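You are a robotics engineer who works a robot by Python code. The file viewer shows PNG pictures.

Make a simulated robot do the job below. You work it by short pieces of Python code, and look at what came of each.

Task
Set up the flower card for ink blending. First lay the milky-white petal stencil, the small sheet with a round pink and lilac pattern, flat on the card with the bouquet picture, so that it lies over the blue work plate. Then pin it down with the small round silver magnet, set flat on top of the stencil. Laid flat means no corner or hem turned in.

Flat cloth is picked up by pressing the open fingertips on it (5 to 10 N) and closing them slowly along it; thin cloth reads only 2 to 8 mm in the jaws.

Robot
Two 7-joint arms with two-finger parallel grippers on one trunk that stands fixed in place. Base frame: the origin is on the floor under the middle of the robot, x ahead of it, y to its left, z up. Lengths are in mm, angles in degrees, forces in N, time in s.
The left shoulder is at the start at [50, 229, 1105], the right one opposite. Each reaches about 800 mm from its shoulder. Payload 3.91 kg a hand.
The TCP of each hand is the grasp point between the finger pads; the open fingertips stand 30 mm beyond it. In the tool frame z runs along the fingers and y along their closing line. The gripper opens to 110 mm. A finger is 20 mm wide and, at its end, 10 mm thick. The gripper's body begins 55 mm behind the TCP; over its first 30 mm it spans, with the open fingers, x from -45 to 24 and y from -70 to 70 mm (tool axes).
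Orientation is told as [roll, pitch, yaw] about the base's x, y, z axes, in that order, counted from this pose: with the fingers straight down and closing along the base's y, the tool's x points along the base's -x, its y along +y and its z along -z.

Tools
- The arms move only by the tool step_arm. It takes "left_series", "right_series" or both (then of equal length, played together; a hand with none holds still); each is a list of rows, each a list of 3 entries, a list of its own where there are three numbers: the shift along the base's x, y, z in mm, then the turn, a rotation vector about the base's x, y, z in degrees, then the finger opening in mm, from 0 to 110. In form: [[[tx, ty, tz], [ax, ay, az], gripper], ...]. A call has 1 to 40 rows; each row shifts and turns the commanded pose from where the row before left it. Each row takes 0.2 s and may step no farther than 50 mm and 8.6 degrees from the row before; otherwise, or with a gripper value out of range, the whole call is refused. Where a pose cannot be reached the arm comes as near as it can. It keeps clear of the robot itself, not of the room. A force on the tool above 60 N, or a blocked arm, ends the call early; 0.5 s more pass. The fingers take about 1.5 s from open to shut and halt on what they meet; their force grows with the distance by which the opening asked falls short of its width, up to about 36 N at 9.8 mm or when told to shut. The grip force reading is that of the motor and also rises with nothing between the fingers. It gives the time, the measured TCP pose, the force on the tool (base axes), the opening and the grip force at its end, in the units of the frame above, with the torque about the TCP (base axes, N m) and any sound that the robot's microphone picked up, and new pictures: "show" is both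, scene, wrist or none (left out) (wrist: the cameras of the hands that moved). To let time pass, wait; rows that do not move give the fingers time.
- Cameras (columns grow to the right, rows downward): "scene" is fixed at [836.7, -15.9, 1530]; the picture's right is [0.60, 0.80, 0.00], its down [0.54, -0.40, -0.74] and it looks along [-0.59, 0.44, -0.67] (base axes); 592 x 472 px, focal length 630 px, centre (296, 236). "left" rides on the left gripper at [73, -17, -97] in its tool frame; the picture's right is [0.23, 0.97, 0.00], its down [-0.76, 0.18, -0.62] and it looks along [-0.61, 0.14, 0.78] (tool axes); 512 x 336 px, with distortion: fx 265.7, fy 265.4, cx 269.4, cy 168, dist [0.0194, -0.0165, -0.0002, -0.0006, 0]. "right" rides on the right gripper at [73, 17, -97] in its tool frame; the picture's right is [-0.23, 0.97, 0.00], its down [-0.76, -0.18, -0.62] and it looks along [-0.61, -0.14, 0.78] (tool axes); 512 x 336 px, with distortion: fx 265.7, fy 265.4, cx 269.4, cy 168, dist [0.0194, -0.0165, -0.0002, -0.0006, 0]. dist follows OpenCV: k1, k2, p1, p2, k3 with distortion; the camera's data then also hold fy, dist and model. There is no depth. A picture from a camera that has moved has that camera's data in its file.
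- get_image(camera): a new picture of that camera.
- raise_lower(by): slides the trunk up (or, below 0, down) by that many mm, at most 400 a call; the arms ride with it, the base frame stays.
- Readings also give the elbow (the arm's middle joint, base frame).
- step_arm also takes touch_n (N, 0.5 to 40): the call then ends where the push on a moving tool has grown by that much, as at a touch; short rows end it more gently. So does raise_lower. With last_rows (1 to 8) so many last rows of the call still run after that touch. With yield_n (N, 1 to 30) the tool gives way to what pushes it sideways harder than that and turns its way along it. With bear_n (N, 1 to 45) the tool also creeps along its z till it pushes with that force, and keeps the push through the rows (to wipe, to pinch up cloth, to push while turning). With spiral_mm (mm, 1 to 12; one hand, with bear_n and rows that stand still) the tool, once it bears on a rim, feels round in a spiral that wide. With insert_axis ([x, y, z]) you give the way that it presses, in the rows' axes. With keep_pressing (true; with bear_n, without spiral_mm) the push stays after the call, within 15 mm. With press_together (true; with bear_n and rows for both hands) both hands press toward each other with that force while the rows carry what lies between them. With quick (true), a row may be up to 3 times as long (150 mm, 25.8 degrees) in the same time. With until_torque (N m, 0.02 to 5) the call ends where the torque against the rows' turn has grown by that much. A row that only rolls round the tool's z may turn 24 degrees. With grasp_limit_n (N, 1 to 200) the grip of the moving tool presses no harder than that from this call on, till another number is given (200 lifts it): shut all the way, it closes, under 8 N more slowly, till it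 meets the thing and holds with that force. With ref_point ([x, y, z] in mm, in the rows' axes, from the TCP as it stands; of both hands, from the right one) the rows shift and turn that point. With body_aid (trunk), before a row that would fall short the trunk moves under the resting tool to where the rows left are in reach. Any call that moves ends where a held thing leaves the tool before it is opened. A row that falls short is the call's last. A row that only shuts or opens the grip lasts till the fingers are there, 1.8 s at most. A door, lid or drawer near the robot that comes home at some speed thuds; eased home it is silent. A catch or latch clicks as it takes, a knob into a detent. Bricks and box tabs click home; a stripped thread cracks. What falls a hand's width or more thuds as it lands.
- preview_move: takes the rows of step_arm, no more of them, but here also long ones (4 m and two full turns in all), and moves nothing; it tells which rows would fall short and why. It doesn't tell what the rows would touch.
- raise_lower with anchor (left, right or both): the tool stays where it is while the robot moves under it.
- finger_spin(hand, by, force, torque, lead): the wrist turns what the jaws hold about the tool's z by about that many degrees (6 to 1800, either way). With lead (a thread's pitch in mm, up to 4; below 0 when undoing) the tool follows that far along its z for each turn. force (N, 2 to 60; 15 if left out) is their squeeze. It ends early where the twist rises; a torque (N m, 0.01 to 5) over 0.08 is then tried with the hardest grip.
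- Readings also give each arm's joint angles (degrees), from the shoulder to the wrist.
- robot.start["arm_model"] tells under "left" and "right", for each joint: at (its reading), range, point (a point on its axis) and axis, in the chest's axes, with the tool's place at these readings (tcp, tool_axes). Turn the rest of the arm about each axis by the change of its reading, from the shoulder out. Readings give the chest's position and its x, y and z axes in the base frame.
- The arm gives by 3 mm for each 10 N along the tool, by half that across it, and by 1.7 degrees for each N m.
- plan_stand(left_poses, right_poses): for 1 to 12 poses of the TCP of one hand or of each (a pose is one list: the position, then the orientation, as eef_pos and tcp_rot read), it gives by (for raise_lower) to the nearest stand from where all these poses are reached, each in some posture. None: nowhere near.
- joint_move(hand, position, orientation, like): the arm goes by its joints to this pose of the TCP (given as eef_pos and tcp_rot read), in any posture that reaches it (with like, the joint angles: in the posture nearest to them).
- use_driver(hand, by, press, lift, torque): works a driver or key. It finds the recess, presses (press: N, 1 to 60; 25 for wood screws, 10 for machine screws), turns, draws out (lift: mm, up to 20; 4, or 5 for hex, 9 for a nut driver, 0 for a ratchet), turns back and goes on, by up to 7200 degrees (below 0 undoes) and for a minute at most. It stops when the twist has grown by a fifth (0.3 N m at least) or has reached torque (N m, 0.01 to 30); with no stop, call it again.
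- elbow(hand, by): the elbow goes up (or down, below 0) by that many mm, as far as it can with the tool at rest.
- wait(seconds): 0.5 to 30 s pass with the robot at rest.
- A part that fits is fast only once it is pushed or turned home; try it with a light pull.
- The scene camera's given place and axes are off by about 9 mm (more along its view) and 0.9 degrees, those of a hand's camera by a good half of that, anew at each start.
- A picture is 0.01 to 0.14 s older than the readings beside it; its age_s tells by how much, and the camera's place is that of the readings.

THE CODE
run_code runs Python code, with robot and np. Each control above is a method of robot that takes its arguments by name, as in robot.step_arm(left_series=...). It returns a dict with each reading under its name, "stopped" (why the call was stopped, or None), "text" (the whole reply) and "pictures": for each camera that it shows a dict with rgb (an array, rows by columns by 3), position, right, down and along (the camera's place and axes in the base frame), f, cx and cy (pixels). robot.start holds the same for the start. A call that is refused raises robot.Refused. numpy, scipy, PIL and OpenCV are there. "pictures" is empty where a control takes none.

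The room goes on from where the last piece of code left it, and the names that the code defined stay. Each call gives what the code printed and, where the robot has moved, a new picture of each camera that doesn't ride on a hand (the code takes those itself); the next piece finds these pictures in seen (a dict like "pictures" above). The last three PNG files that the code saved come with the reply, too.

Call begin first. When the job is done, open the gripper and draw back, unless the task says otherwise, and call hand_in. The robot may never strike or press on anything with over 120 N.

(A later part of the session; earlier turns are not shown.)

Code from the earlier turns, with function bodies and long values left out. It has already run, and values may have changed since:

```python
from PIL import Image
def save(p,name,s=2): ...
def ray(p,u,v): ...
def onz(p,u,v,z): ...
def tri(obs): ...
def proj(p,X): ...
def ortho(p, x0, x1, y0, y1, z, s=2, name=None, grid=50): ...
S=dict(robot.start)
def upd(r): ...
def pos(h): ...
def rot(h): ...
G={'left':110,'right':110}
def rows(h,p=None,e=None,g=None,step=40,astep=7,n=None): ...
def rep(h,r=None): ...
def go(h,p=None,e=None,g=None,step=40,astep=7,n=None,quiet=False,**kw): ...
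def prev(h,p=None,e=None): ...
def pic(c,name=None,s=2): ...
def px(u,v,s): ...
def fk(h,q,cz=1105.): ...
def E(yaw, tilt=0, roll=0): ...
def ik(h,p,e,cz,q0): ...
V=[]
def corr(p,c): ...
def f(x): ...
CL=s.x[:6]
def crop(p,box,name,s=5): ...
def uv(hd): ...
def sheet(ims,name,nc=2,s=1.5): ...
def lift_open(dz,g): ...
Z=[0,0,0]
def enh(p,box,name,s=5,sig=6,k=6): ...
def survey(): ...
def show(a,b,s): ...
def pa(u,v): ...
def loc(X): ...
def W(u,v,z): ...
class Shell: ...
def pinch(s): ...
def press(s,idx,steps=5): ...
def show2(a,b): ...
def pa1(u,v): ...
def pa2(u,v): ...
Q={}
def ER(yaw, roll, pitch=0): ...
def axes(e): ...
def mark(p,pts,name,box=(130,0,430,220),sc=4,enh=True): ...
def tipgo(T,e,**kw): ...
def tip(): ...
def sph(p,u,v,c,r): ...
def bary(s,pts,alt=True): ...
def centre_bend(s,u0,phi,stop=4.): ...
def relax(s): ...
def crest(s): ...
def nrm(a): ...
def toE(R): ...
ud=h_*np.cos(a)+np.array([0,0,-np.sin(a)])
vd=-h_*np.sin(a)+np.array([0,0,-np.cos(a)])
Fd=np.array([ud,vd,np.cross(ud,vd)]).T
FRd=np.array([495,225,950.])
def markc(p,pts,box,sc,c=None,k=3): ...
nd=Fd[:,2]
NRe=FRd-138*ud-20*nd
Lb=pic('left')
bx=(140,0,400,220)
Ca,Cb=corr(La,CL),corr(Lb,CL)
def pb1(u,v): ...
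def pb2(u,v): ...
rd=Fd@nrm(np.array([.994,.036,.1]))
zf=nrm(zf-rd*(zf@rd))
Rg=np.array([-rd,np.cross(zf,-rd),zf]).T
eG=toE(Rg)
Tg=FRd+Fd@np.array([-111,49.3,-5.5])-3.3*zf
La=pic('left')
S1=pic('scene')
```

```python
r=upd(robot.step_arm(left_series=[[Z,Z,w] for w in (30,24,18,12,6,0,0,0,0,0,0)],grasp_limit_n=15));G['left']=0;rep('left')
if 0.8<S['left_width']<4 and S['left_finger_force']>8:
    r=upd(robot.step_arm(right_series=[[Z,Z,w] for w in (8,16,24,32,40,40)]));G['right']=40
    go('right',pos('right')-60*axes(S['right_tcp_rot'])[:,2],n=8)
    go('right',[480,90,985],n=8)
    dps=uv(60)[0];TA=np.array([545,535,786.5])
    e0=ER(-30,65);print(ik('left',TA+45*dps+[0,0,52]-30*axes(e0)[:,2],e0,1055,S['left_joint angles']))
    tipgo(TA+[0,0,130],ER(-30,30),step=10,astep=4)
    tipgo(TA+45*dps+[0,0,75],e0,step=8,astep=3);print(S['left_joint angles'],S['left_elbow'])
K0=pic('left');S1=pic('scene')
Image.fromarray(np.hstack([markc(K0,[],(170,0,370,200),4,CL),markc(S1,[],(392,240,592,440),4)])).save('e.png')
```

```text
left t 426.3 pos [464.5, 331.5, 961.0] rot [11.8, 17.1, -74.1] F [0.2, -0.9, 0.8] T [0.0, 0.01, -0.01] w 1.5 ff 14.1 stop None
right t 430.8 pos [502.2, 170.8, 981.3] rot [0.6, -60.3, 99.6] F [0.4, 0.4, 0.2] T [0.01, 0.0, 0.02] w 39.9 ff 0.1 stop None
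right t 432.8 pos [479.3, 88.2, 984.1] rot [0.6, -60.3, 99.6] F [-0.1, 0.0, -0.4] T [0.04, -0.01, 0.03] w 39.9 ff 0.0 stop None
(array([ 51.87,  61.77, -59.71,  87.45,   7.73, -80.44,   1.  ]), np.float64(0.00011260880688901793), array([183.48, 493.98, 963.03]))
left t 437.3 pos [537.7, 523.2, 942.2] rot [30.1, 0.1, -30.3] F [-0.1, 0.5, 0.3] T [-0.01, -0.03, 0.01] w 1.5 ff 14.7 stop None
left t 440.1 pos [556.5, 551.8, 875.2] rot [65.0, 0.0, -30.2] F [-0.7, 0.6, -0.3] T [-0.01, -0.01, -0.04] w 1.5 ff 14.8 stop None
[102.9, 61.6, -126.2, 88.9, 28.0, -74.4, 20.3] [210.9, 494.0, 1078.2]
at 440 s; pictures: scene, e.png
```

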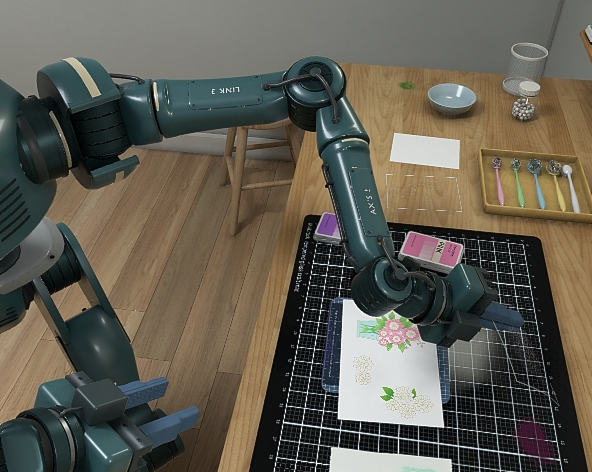

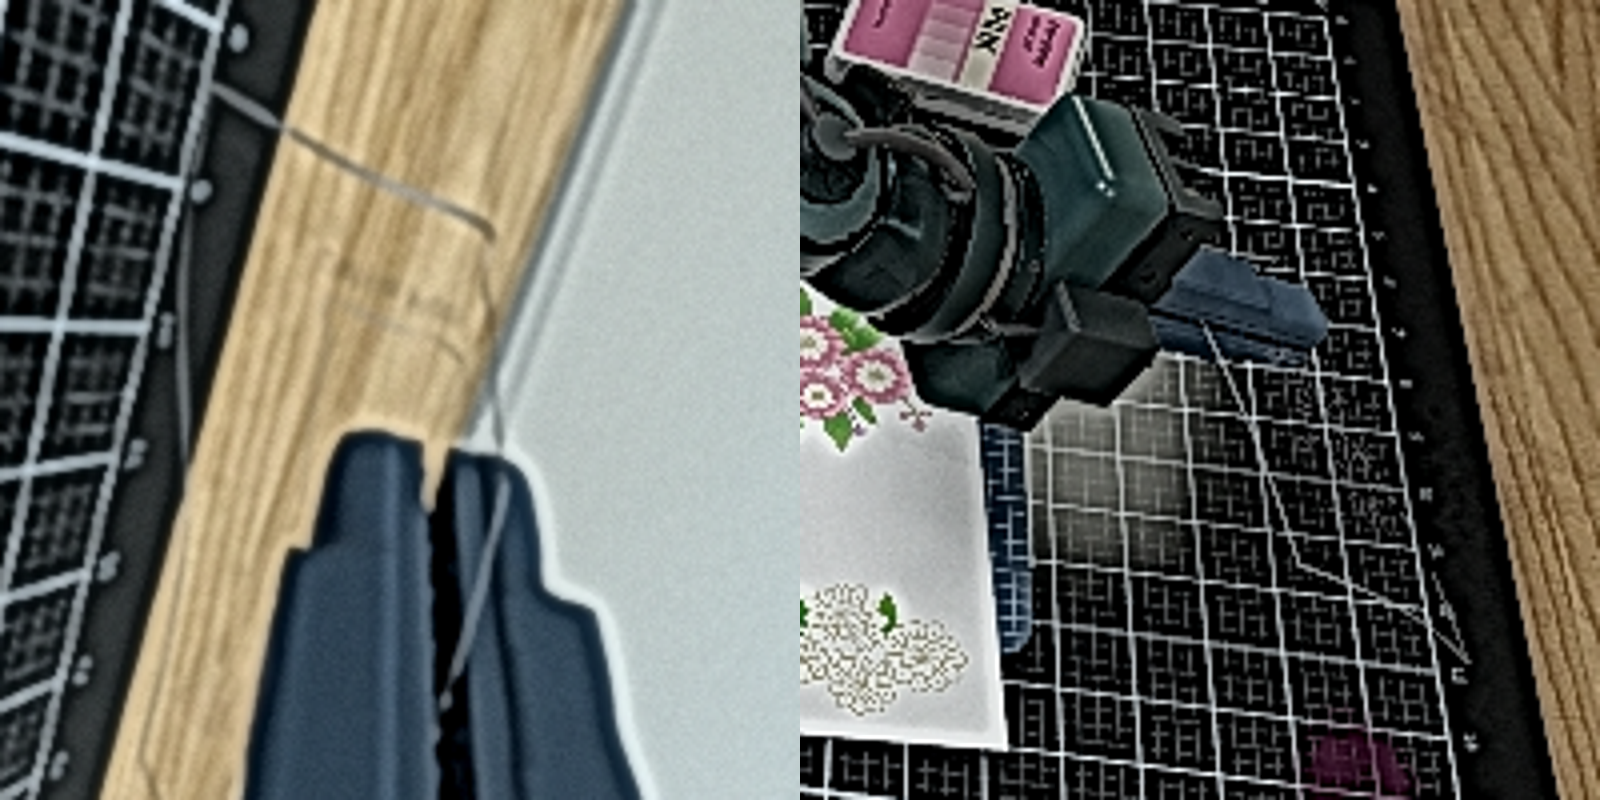

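```python
def toolpt(p,u,v,x=35.):
    R=axes(S['left_tcp_rot']);o,d=ray(corr(p,CL),u,v);o=R.T@(o-pos('left'));d=R.T@d;return o+d*(x-o[0])/d[0]
def p4(u,v): x,y=px(u,v,4);return x+170,y
print([toolpt(K0,*p4(*a)) for a in [(212,85),(492,235),(443,705)]])
ims=[];sc=[]
for back,h,ph in [(42,50,25),(25,36,32),(10,21,42)]:
    tipgo(TA+back*dps+[0,0,h],ER(-30,90-ph),step=2,astep=1,touch_n=4)
    ims.append(markc(pic('left'),[],(170,0,370,200),2,CL));sc.append(markc(pic('scene'),[],(392,240,592,440),2))
    if S['stopped']: break
sheet(ims+sc,'seq.png',len(ims),1.2)
```

```text
[array([ 35.  , -34.54,  62.65]), array([35.  ,  0.05, 28.14]), array([ 35.  ,  -7.38, -51.25])]
left t 443.3 pos [550.2, 545.6, 847.5] rot [65.0, -0.1, -29.7] F [-0.6, -0.3, 0.5] T [-0.04, 0.01, -0.03] w 1.5 ff 14.9 stop None
left t 445.4 pos [545.4, 534.7, 840.0] rot [58.2, -0.2, -30.1] F [-0.4, -0.5, 1.3] T [0.02, -0.05, 0.01] w 1.5 ff 14.2 stop None
left t 448.1 pos [538.8, 524.7, 826.4] rot [47.9, 0.3, -30.1] F [-0.1, 0.5, 0.0] T [0.05, -0.05, 0.0] w 1.5 ff 14.8 stop None
at 448 s; pictures: scene, seq.png
```

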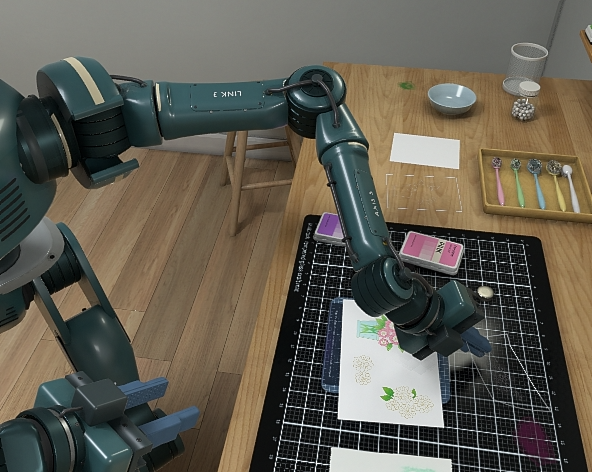

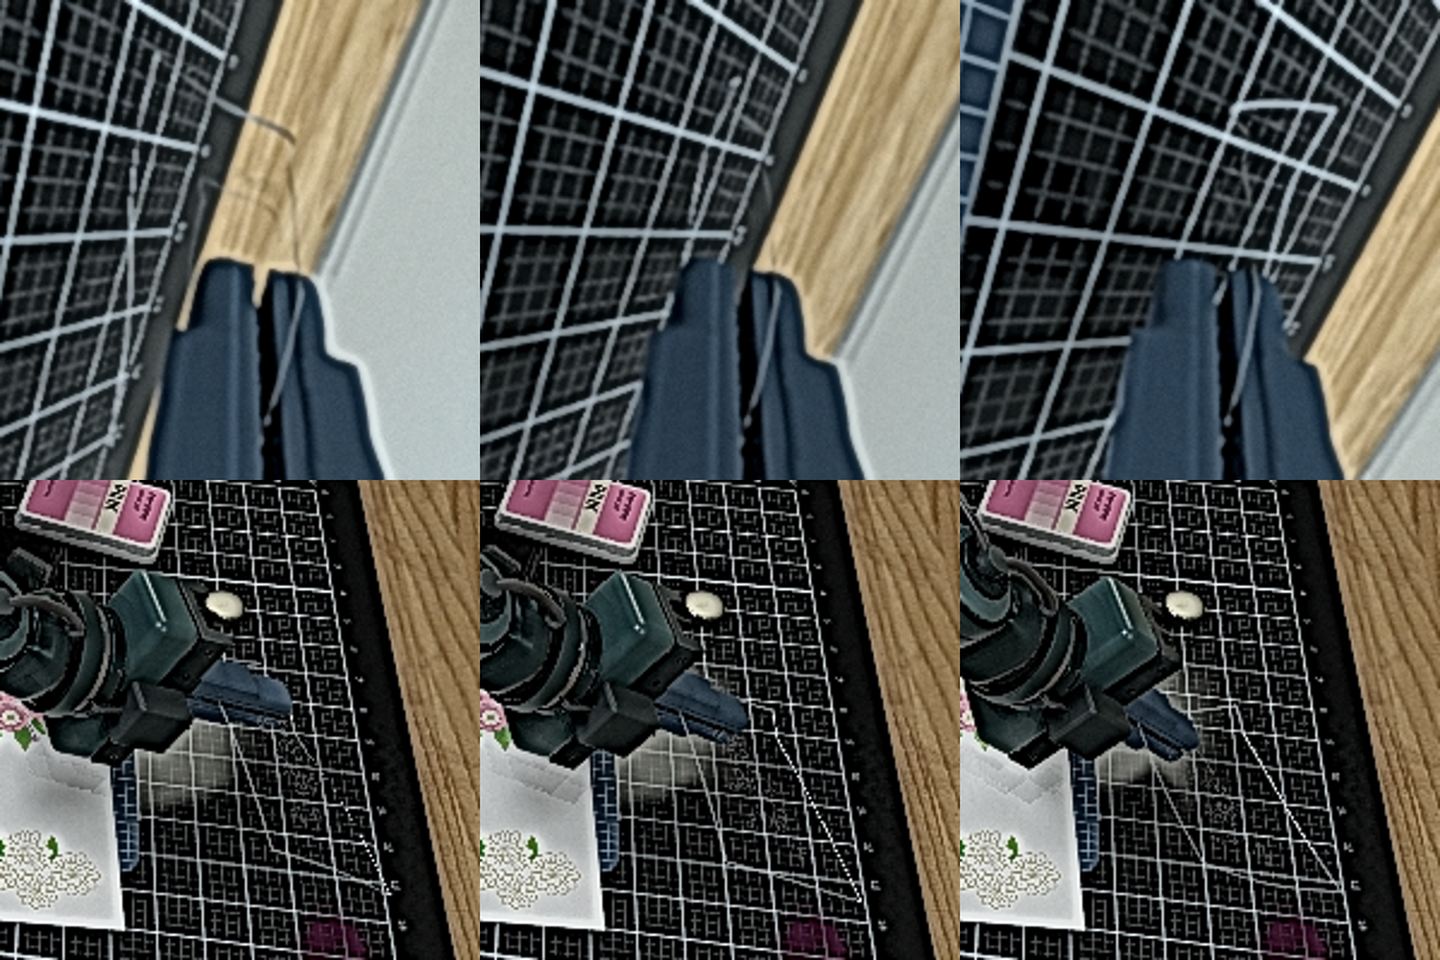

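```python
tipgo(TA+3*dps+[0,0,13],ER(-30,90-52),step=1,astep=1,touch_n=5)
tipgo(TA+[0,0,9],ER(-30,90-55),n=14,touch_n=5);print(tip())
k1=pic('left')
tipgo(TA+10*dps+[0,0,35],ER(-30,90-45),step=3,astep=1.5)
tipgo(TA+20*dps+[0,0,90],ER(-30,90-45),step=6)
K1=pic('left');S1=pic('scene')
Image.fromarray(np.hstack([markc(k1,[],(170,0,370,200),3,CL),markc(K1,[],(170,0,370,200),3,CL),markc(S1,[],(432,260,592,410),4)[:, :400]])).save('e.png')
```

```text
left t 450.9 pos [537.5, 522.7, 824.0] rot [38.1, -0.1, -29.7] F [1.1, -0.5, 0.5] T [0.08, -0.05, -0.01] w 1.5 ff 14.7 stop None
left t 453.9 pos [535.3, 518.3, 820.5] rot [35.2, 0.1, -30.2] F [-0.1, -0.6, 2.5] T [0.08, -0.04, -0.01] w 1.5 ff 14.5 stop None
[543.96 533.27 795.99]
left t 455.8 pos [539.6, 525.7, 842.0] rot [44.4, -0.4, -29.7] F [-0.4, 0.1, -0.3] T [-0.01, -0.03, 0.0] w 1.5 ff 14.2 stop None
left t 458.3 pos [544.7, 534.7, 899.7] rot [45.2, 0.3, -30.2] F [-0.3, 0.8, -0.2] T [-0.03, 0.0, 0.02] w 1.5 ff 14.8 stop None
at 458 s; pictures: scene, e.png
```

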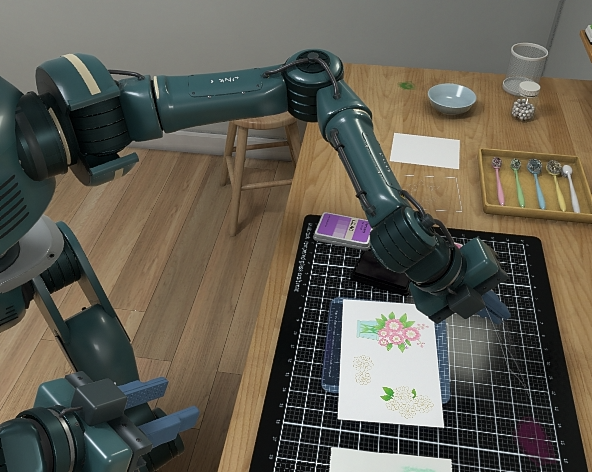

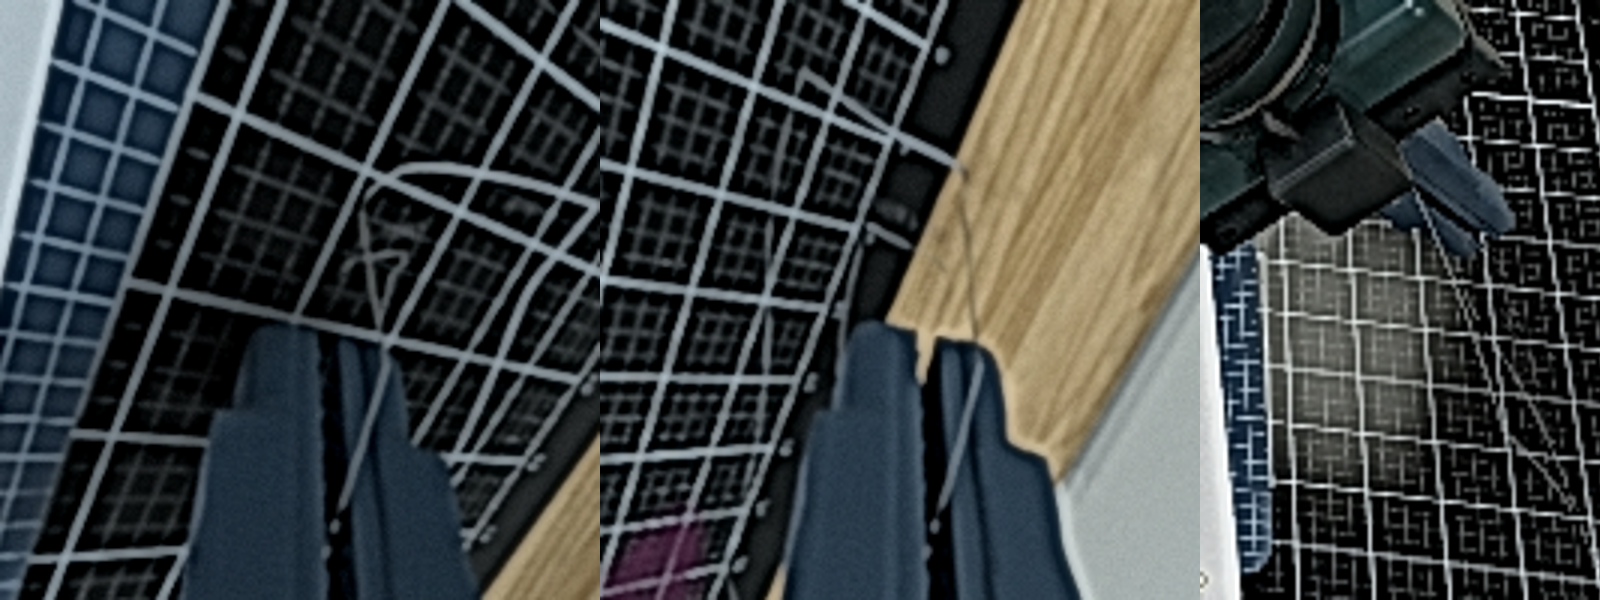

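```python
def p3(u,v): x,y=px(u,v,3);return x+170,y
print([toolpt(K1,*p3(*a)) for a in [(203,70),(363,168)]])
def bend(ph,hend,start=True):
    for back,h,p_ in [(42,58,28),(25,36,34),(10,21,44),(3,14,54)]:
        tipgo(TA+back*dps+[0,0,h],ER(-30,90-p_),step=3 if h<50 else 6,astep=1.5 if h<50 else 3,touch_n=None if h>50 else 5,quiet=True) if h<50 else tipgo(TA+back*dps+[0,0,h],ER(-30,90-p_),step=6,astep=3,quiet=True)
        if S['stopped']: rep('left');return
    tipgo(TA+[0,0,hend+3],ER(-30,90-ph),step=1,astep=1.2,touch_n=6)
    if not S['stopped']: tipgo(TA+[0,0,hend],ER(-30,90-ph),n=10,touch_n=5)
    print(tip())
def unbend():
    tipgo(TA+5*dps+[0,0,20],ER(-30,90-55),step=3,astep=2,quiet=True)
    tipgo(TA+10*dps+[0,0,38],ER(-30,90-45),step=3,astep=2,quiet=True)
    tipgo(TA+20*dps+[0,0,90],ER(-30,90-45),step=6)
bend(72,7.5);k1=pic('left');unbend();K2=pic('left');S1=pic('scene')
Image.fromarray(np.hstack([markc(k1,[],(200,0,400,200),3,CL),markc(K2,[],(170,0,370,200),3,CL),markc(S1,[],(472,270,592,420),4)[:, :400]])).save('e.png')
```

```text
[array([ 35.  , -26.31,  67.45]), array([35.  ,  0.43, 31.89])]
left t 469.5 pos [539.5, 526.1, 827.6] rot [18.3, -0.3, -29.8] F [0.9, 0.6, 3.3] T [0.06, -0.05, -0.03] w 1.5 ff 14.7 stop None
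left t 471.9 pos [541.5, 527.6, 823.7] rot [17.9, -0.3, -30.1] F [0.2, -0.6, 2.5] T [0.06, -0.06, 0.05] w 1.5 ff 14.8 stop None
[546.25 535.5  795.15]
left t 478.0 pos [542.5, 534.2, 897.8] rot [45.1, 0.2, -30.1] F [-0.4, -0.4, -0.2] T [0.02, 0.0, 0.0] w 1.5 ff 14.7 stop None
at 478 s; pictures: scene, e.png
```

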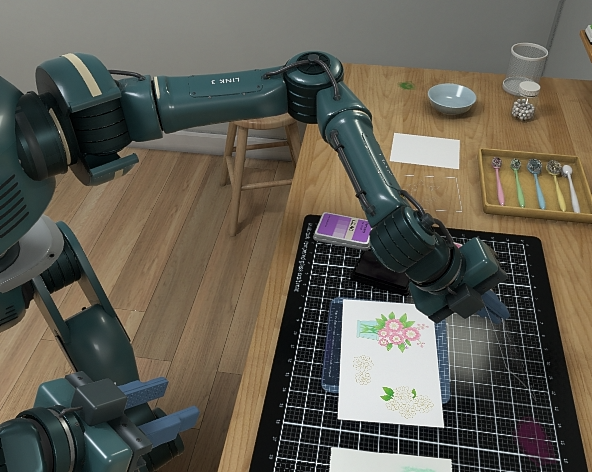

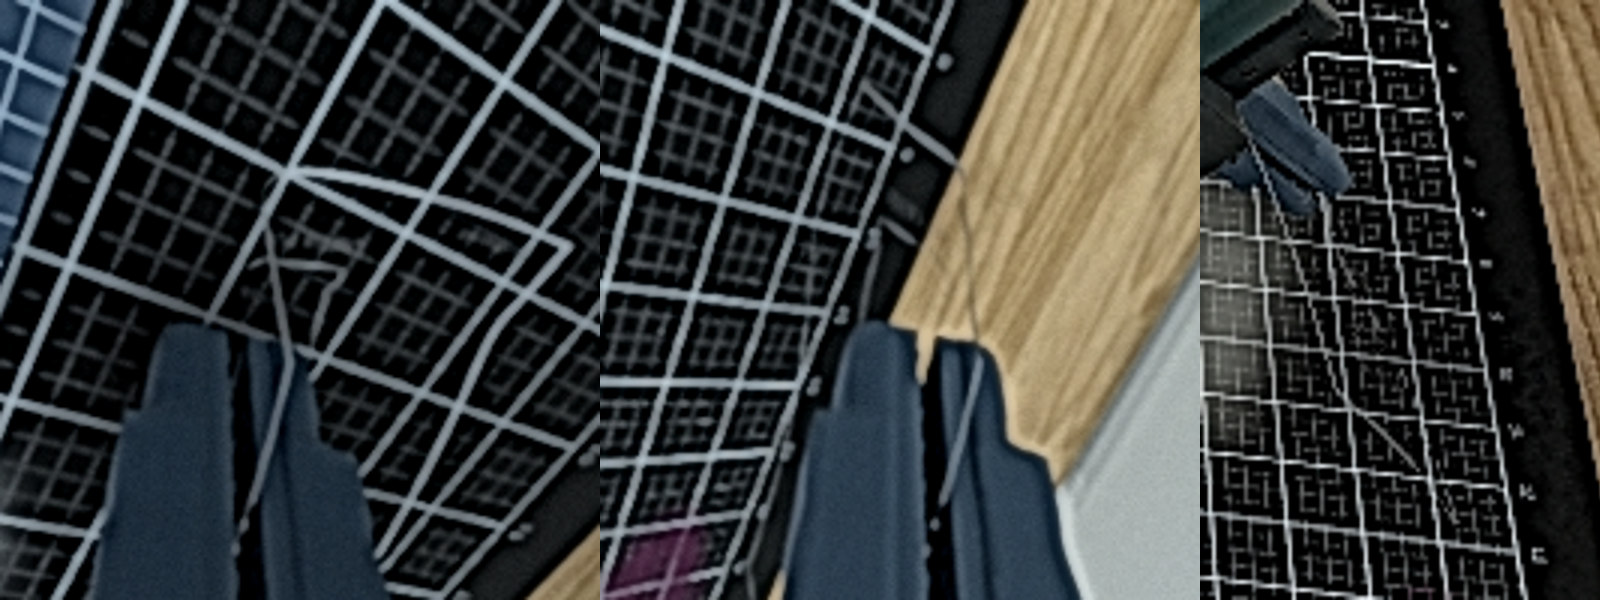

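```python
def overlay(p,box,sc,pts_tool,R=None,P_=None):
    R=axes(S['left_tcp_rot']) if R is None else R;P_=pos('left') if P_ is None else P_
    return markc(p,[P_+R@np.array(t,float) for t in pts_tool],box,sc,CL)
flat=[(34,0,z) for z in np.linspace(-20,87,7)]+[(x,0,87) for x in np.linspace(34,-105,8)]
print([toolpt(K2,*p3(*a),x=34) for a in [(263,88),(310,128),(361,168),(372,250),(380,350),(362,440),(337,527)]])
Image.fromarray(overlay(K2,(190,0,360,230),5,flat)).save('e.png')
```

```text
[array([ 34.  , -14.19,  65.02]), array([34.  , -5.94, 46.23]), array([34.  ,  1.45, 31.31]), array([34.  ,  0.97, -0.28]), array([ 34.  ,   0.1 , -24.28]), array([ 34.  ,  -2.37, -39.24]), array([ 34.  ,  -4.55, -49.61])]
at 478 s; pictures: e.png
```

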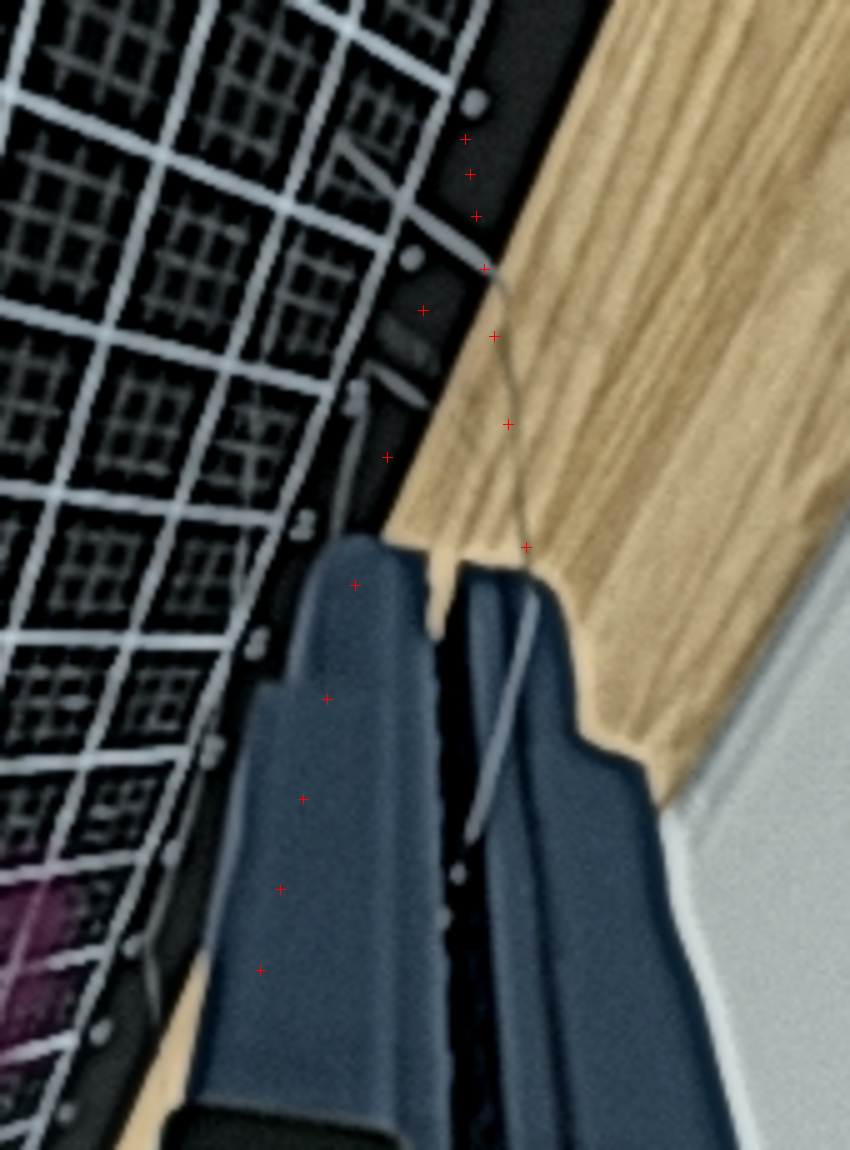

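```python
bend(85,6.0);k1=pic('left');unbend()
tipgo(TA+[-10,-15,100],ER(-30,0),step=6,astep=4)
K3=pic('left')
Image.fromarray(np.hstack([markc(k1,[],(230,0,430,230),4,CL),overlay(K3,(190,0,360,230),4,flat)])).save('e.png')
```

```text
left t 492.7 pos [543.4, 534.6, 826.7] rot [4.9, 0.1, -30.2] F [-0.1, -0.2, 2.4] T [0.12, -0.02, 0.0] w 1.5 ff 15.1 stop None
left t 495.0 pos [546.6, 530.3, 823.7] rot [4.9, -0.1, -30.1] F [-1.5, 0.2, 5.3] T [0.06, 0.02, 0.03] w 1.5 ff 14.8 stop None
[547.93 532.49 793.81]
left t 502.7 pos [543.5, 534.2, 897.0] rot [44.9, 0.2, -29.9] F [0.2, -0.2, 1.2] T [-0.01, 0.02, 0.03] w 1.5 ff 15.0 stop None
left t 505.6 pos [534.4, 520.3, 916.1] rot [0.3, -0.2, -30.0] F [0.2, 1.0, -0.5] T [0.04, 0.01, 0.02] w 1.5 ff 14.4 stop None
at 506 s; pictures: scene, e.png
```

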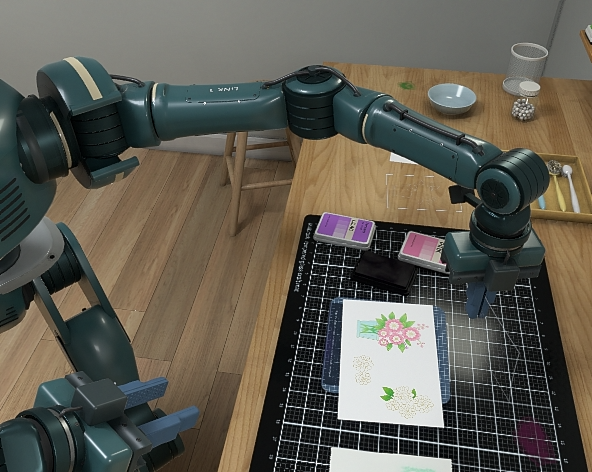

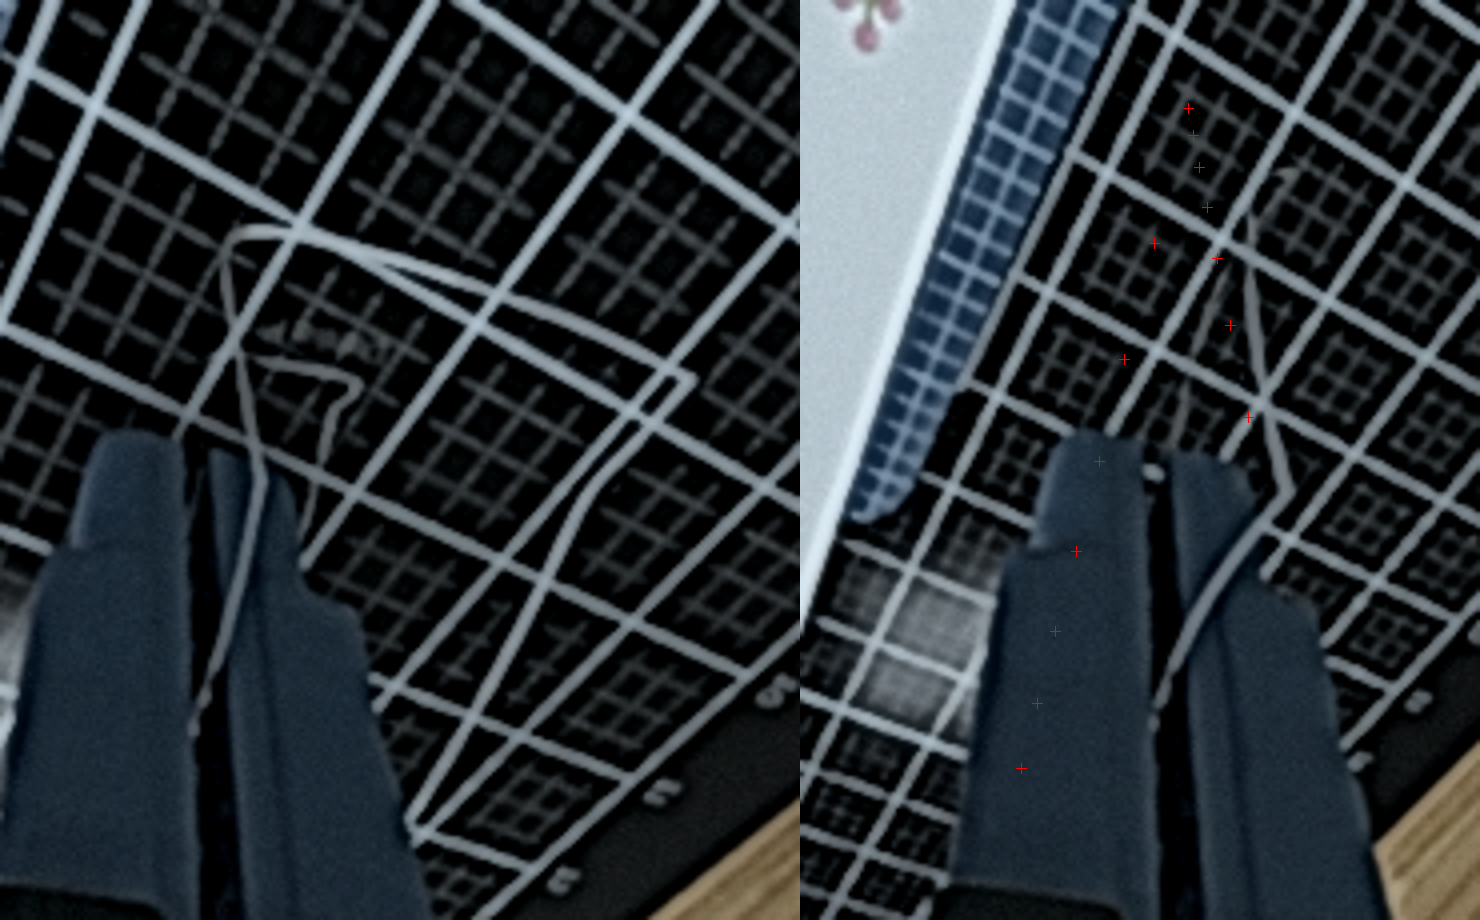

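```python
Rg=np.array([-ud,nd,vd]).T;eG=toE(Rg)
FM=np.array([493,238,950.]);TL=FM-105*ud-3*vd
go('left',[500,450,1010],ER(-50,0),step=10,astep=3)
tipgo(TL,eG,step=8,astep=3)
zr=-ud;yr=-nd;Rr=np.array([np.cross(yr,zr),yr,zr]).T;eR=toE(Rr);print(eR)
pr=FM+8*nd+0*zr
print(ik('right',pr,eR,1055,S['right_joint angles']));prev('right',pr-50*zr,eR)
go('right',pr-55*zr,eR,g=60,step=8,astep=4);print(S['right_joint angles'],S['right_elbow'])
R1=pic('right');L1=pic('left');S1=pic('scene')
pts=[FM,FM+53*vd,FM-53*vd]
Image.fromarray(np.hstack([markc(R1,pts,(130,0,370,240),3),markc(S1,pts,(200,240,440,480),3)])).save('e.png')
```

```text
left t 508.7 pos [502.0, 449.1, 1011.4] rot [-0.2, 0.2, -50.1] F [0.0, -0.1, -0.2] T [0.0, -0.05, -0.01] w 1.5 ff 15.0 stop None
left t 512.4 pos [476.9, 329.8, 1007.1] rot [0.1, 14.8, -80.0] F [0.3, 0.0, 0.9] T [0.02, -0.02, 0.04] w 1.5 ff 14.7 stop None
[np.float64(-179.99999999999994), np.float64(-75.0), np.float64(-80.00000000000003)]
(array([ 54.56, -16.3 , -42.36,  42.71, 130.36, -59.68, -93.92]), np.float64(0.0007354570878200571), array([ 297.88, -129.09,  896.7 ]))
every row is in reach
right t 515.9 pos [510.8, 189.0, 933.9] rot [-179.8, -75.0, -80.4] F [0.2, -0.3, -0.1] T [-0.02, 0.0, 0.02] w 60.0 ff 0.1 stop None
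[50.6, -10.1, -38.9, 49.3, 127.4, -63.3, -91.0] [293.9, -162.9, 872.8]
at 516 s; pictures: scene, e.png
```

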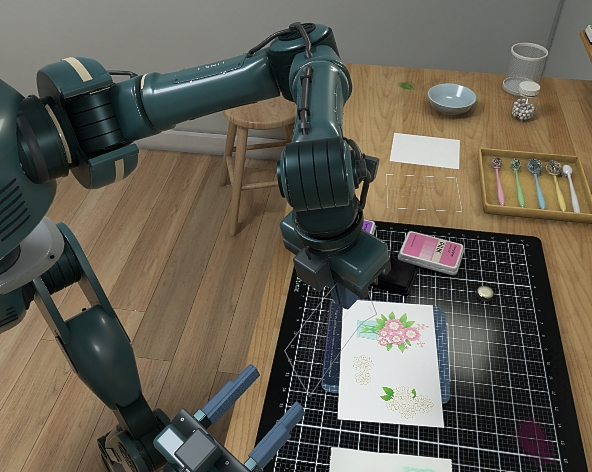

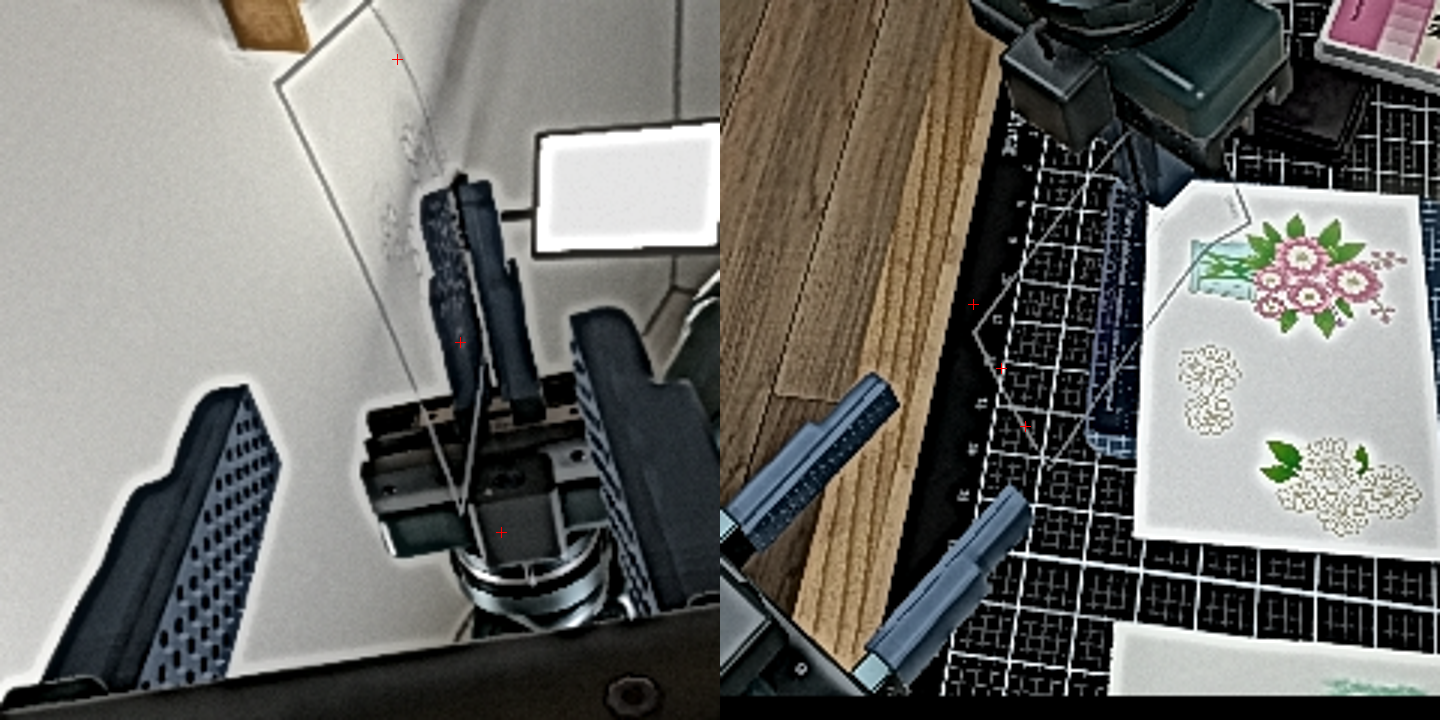

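```python
u2=nrm(ud+.11*nd);v2=nrm(vd+.09*nd);v2=nrm(v2-u2*(v2@u2));n2=np.cross(u2,v2)
zr=-u2;yr=-n2;Rr=np.array([np.cross(yr,zr),yr,zr]).T;eR=toE(Rr);pr=FM+14*nd+2*vd
prev('right',pr,eR)
go('right',pr-45*zr,eR,step=5,astep=2)
go('right',pr,eR,g=30,step=5,touch_n=3)
R1=pic('right');S1=pic('scene')
Image.fromarray(np.hstack([markc(R1,[],(130,0,370,240),3),markc(S1,[],(200,230,440,470),3)])).save('e.png')
```

```text
every row is in reach
right t 517.3 pos [518.7, 197.1, 937.9] rot [-157.4, -73.9, -97.0] F [-0.4, 0.3, 0.3] T [-0.01, 0.02, -0.01] w 60.0 ff 0.1 stop None
right t 520.0 pos [505.3, 242.1, 947.3] rot [-155.1, -73.6, -99.2] F [0.2, 0.0, -0.5] T [0.0, -0.01, -0.01] w 31.6 ff 0.2 stop None
at 520 s; pictures: scene, e.png
```

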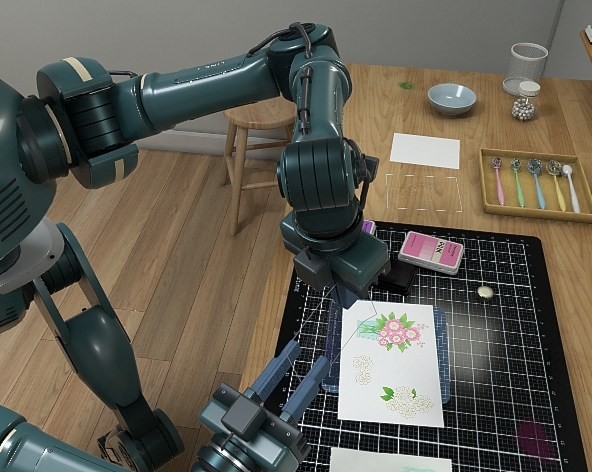

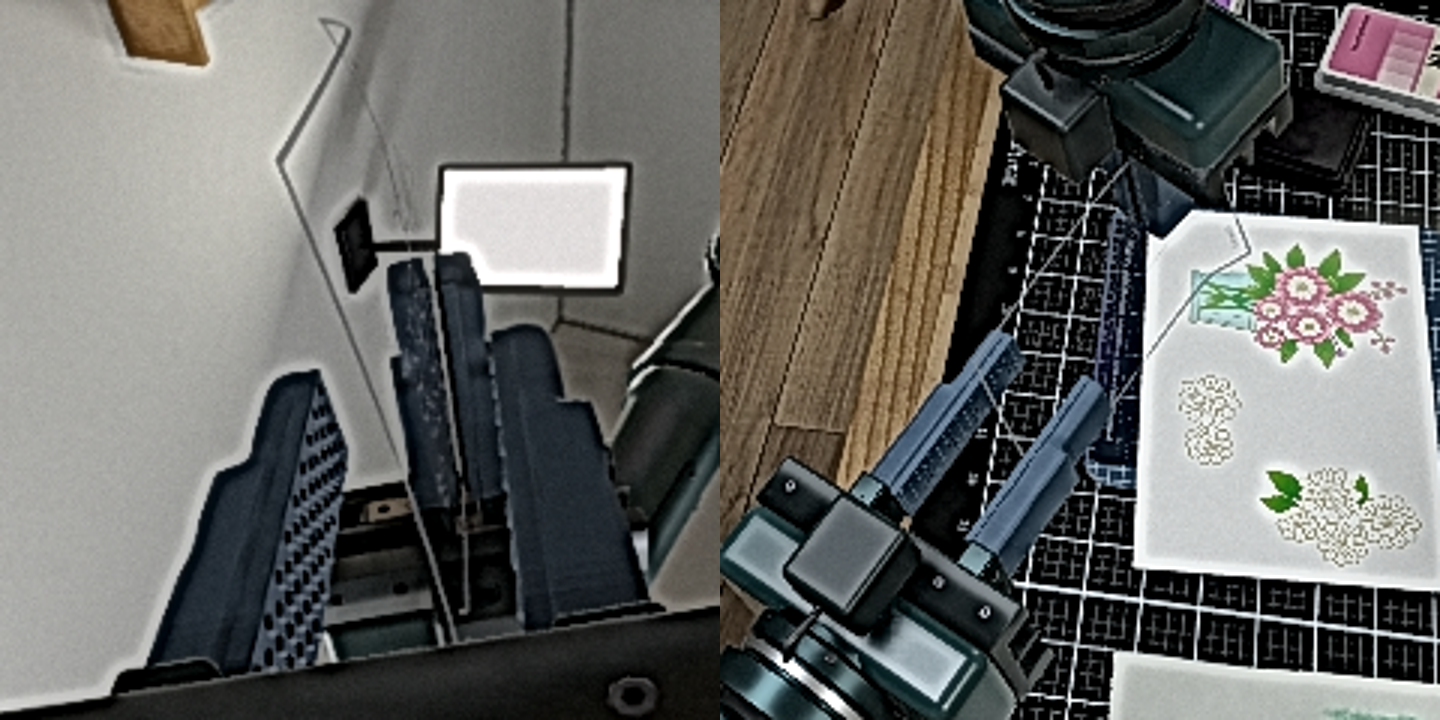

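```python
r=upd(robot.step_arm(right_series=[[Z,Z,w] for w in (24,18,12,6,0,0,0,0,0,0)],grasp_limit_n=15));G['right']=0;rep('right')
if 0.8<S['right_width']<4 and S['right_finger_force']>8:
    r=upd(robot.step_arm(left_series=[[Z,Z,w] for w in (8,16,24,32,40,40)]));G['left']=40
    go('left',pos('left')-75*axes(S['left_tcp_rot'])[:,2],step=8)
    R1=pic('right')
    tipgo(TL-75*vd-40*ud-35*nd,eG,g=90,step=10);La=pic('left')
    tipgo(TL-75*vd-40*ud+45*nd,eG,step=10);Lb=pic('left')
    bx=(140,0,400,220)
    Image.fromarray(np.hstack([markc(La,[],bx,3,CL),markc(Lb,[],bx,3,CL)])).save('e.png')
    Image.fromarray(markc(R1,[],(170,0,330,200),4)).save('r.png')
```

```text
right t 523.4 pos [505.3, 242.0, 947.3] rot [-155.2, -73.6, -99.2] F [0.3, -1.4, 0.9] T [-0.03, 0.0, 0.0] w 1.4 ff 15.2 stop None
left t 528.1 pos [480.4, 310.8, 1083.2] rot [0.1, 14.6, -79.9] F [0.3, -0.2, 0.5] T [-0.02, 0.01, -0.03] w 40.2 ff 0.1 stop None
left t 529.7 pos [438.7, 342.2, 1089.8] rot [-0.1, 15.0, -80.1] F [0.2, -0.3, 0.4] T [-0.02, -0.02, 0.01] w 90.4 ff 0.1 stop None
left t 531.8 pos [517.1, 356.6, 1091.7] rot [-0.1, 15.3, -79.9] F [-0.3, -0.5, 0.1] T [0.04, 0.02, 0.02] w 90.4 ff 0.0 stop None
at 532 s; pictures: scene, e.png, r.png
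```

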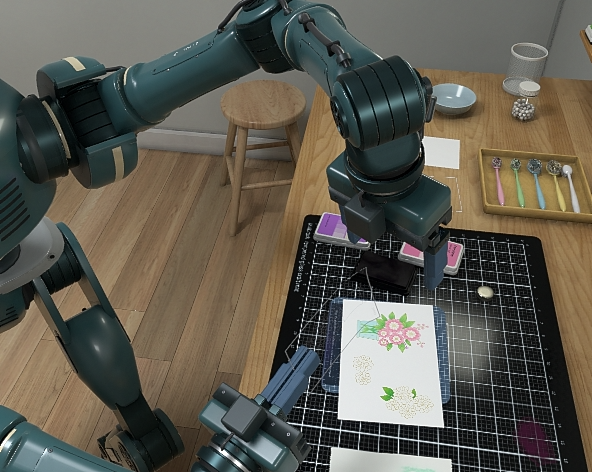

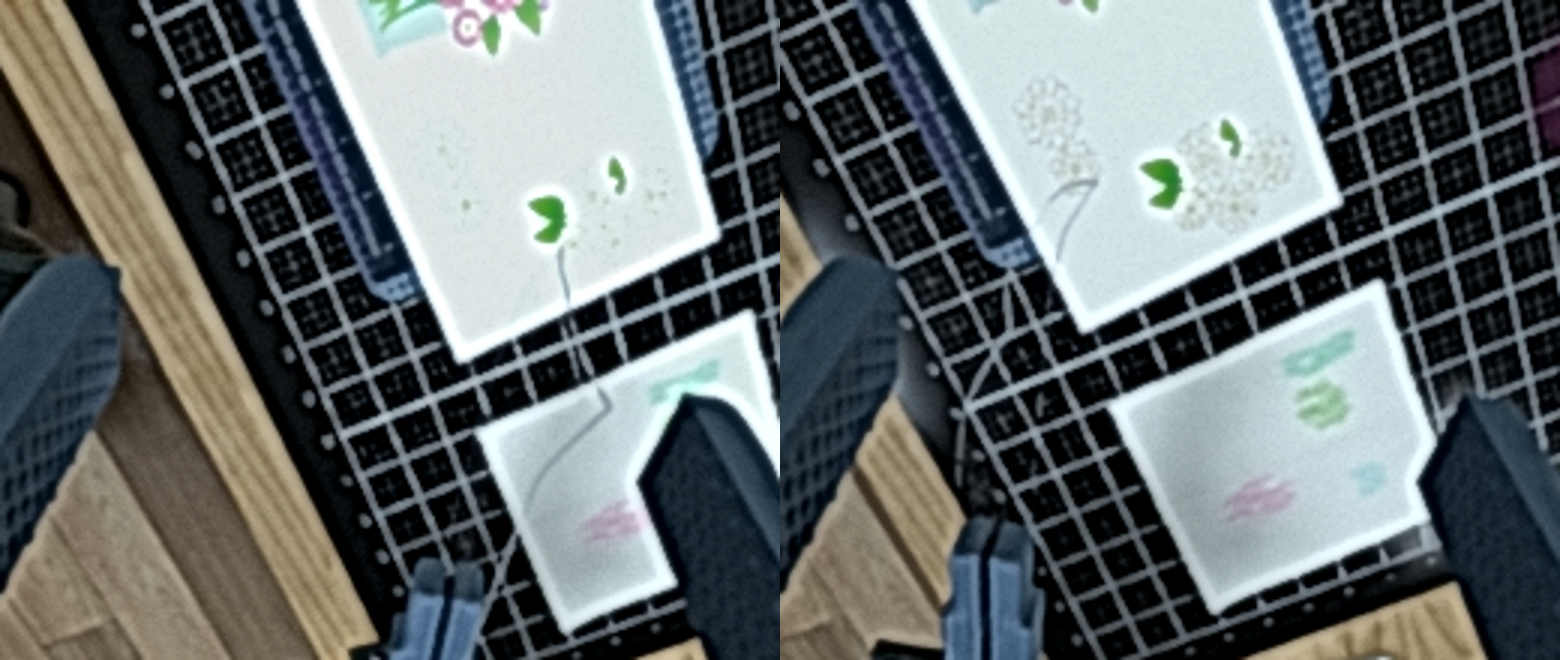

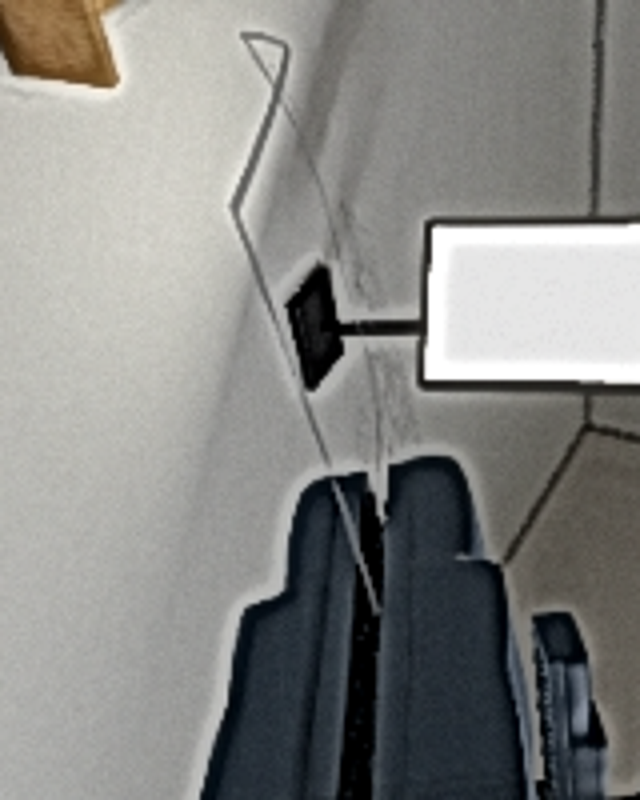

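```python
Ca,Cb=corr(La,CL),corr(Lb,CL);Rr=axes(S['right_tcp_rot']);prr=pos('right');QT={}
for nme,a,b in [('NL',(563,245),(1098,182)),('NR',(610,405),(968,402))]:
    X,e=tri([(Ca,*pb1(*a)),(Cb,*pb2(*b))]);Q[nme]=X;QT[nme]=Rr.T@(X-prr);print(nme,X,'right tool',QT[nme],np.round(e,1),(proj(R1,X)[0]-[170,0]+.5)*4)
tipR=prr+30*Rr[:,2];print('right tip in a,b',(proj(Ca,tipR)[0]-[140,0]+.5)*3,(proj(Cb,tipR)[0]-[140,0]+.5)*3+[780,0])
# edge points on planes of constant x in right tool frame
def rt(p,u,v,ax,val):
    o,d=ray(p,u,v);o=Rr.T@(o-prr);d=Rr.T@d;return o+d*(val-o[ax])/d[ax]
xr=QT['NR'][0];xl=QT['NL'][0]
print('right edge',[rt(Ca,*pb1(*a),0,xr) for a in [(610,405),(575,440),(540,478),(522,525),(495,585)]])
print('left edge',[rt(Cb,*pb2(*a),0,xl) for a in [(1098,182),(1075,215),(1062,245),(1053,300),(1040,400)]])
zn=(QT['NR'][2]+QT['NL'][2])/2
print('near edge',[rt(Cb,*pb2(*a),2,zn) for a in [(1098,182),(1075,183),(1052,198),(1035,228),(1008,290),(1003,330),(968,402)]])
```

```text
NL [491.18 382.81 930.74] right tool [ 54.29 -19.89 130.1 ] [0.7 0.7] [225.    19.63]
NR [ 482.34  351.65 1052.7 ] right tool [-71.79 -17.93 134.94] [7.8 7.8] [394.36 571.24]
right tip in a,b [441.76 575.61] [988.33 535.26]
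right edge [array([-71.79, -15.71, 143.72]), array([-71.79, -11.56, 135.15]), array([-71.79,  -7.26, 125.23]), array([-71.79,  -6.53, 112.86]), array([-71.79,  -4.61,  95.03])]
left edge [array([ 54.29, -20.  , 130.87]), array([ 54.29, -13.49, 119.82]), array([ 54.29,  -9.82, 109.65]), array([54.29, -7.6 , 90.47]), array([54.29, -4.25, 50.85])]
near edge [array([ 48.73, -20.83, 132.52]), array([ 44.2 , -14.77, 132.52]), array([ 27.69, -11.53, 132.52]), array([  2.86, -12.58, 132.52]), array([-36.02, -15.85, 132.52]), array([-54.56, -19.71, 132.52]), array([-82.33, -21.16, 132.52])]
at 532 s; pictures: none, as the robot has not moved
```

```python
go('left',[470,440,1085],ER(-30,0),step=12,astep=5,g=60)
go('right',pos('right')+np.array([10,-130,20]),step=10)
go('left',[440,420,930],ER(46,0),step=12,astep=6,g=110);upd(robot.wait(seconds=.5))
B=pic('left')
a=ortho(corr(V[1],CL),320,640,280,600,791.6,2.3);b=ortho(corr(B,CL),320,640,280,600,791.6,2.3)
Image.fromarray(np.hstack([a,b])).save('e.png')
```

```text
left t 534.5 pos [468.3, 440.2, 1085.7] rot [0.1, -0.3, -30.0] F [0.9, 0.0, -0.3] T [0.01, 0.02, 0.0] w 61.4 ff 0.2 stop None
right t 537.7 pos [514.5, 112.5, 967.8] rot [-155.3, -73.7, -99.1] F [-0.3, 1.1, 0.3] T [-0.02, 0.0, -0.01] w 1.4 ff 14.9 stop None
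left t 540.9 pos [440.3, 421.8, 929.4] rot [0.3, 0.2, 46.3] F [0.6, -0.3, 0.8] T [-0.03, -0.01, -0.05] w 109.8 ff 0.1 stop None
at 541 s; pictures: scene, e.png
```

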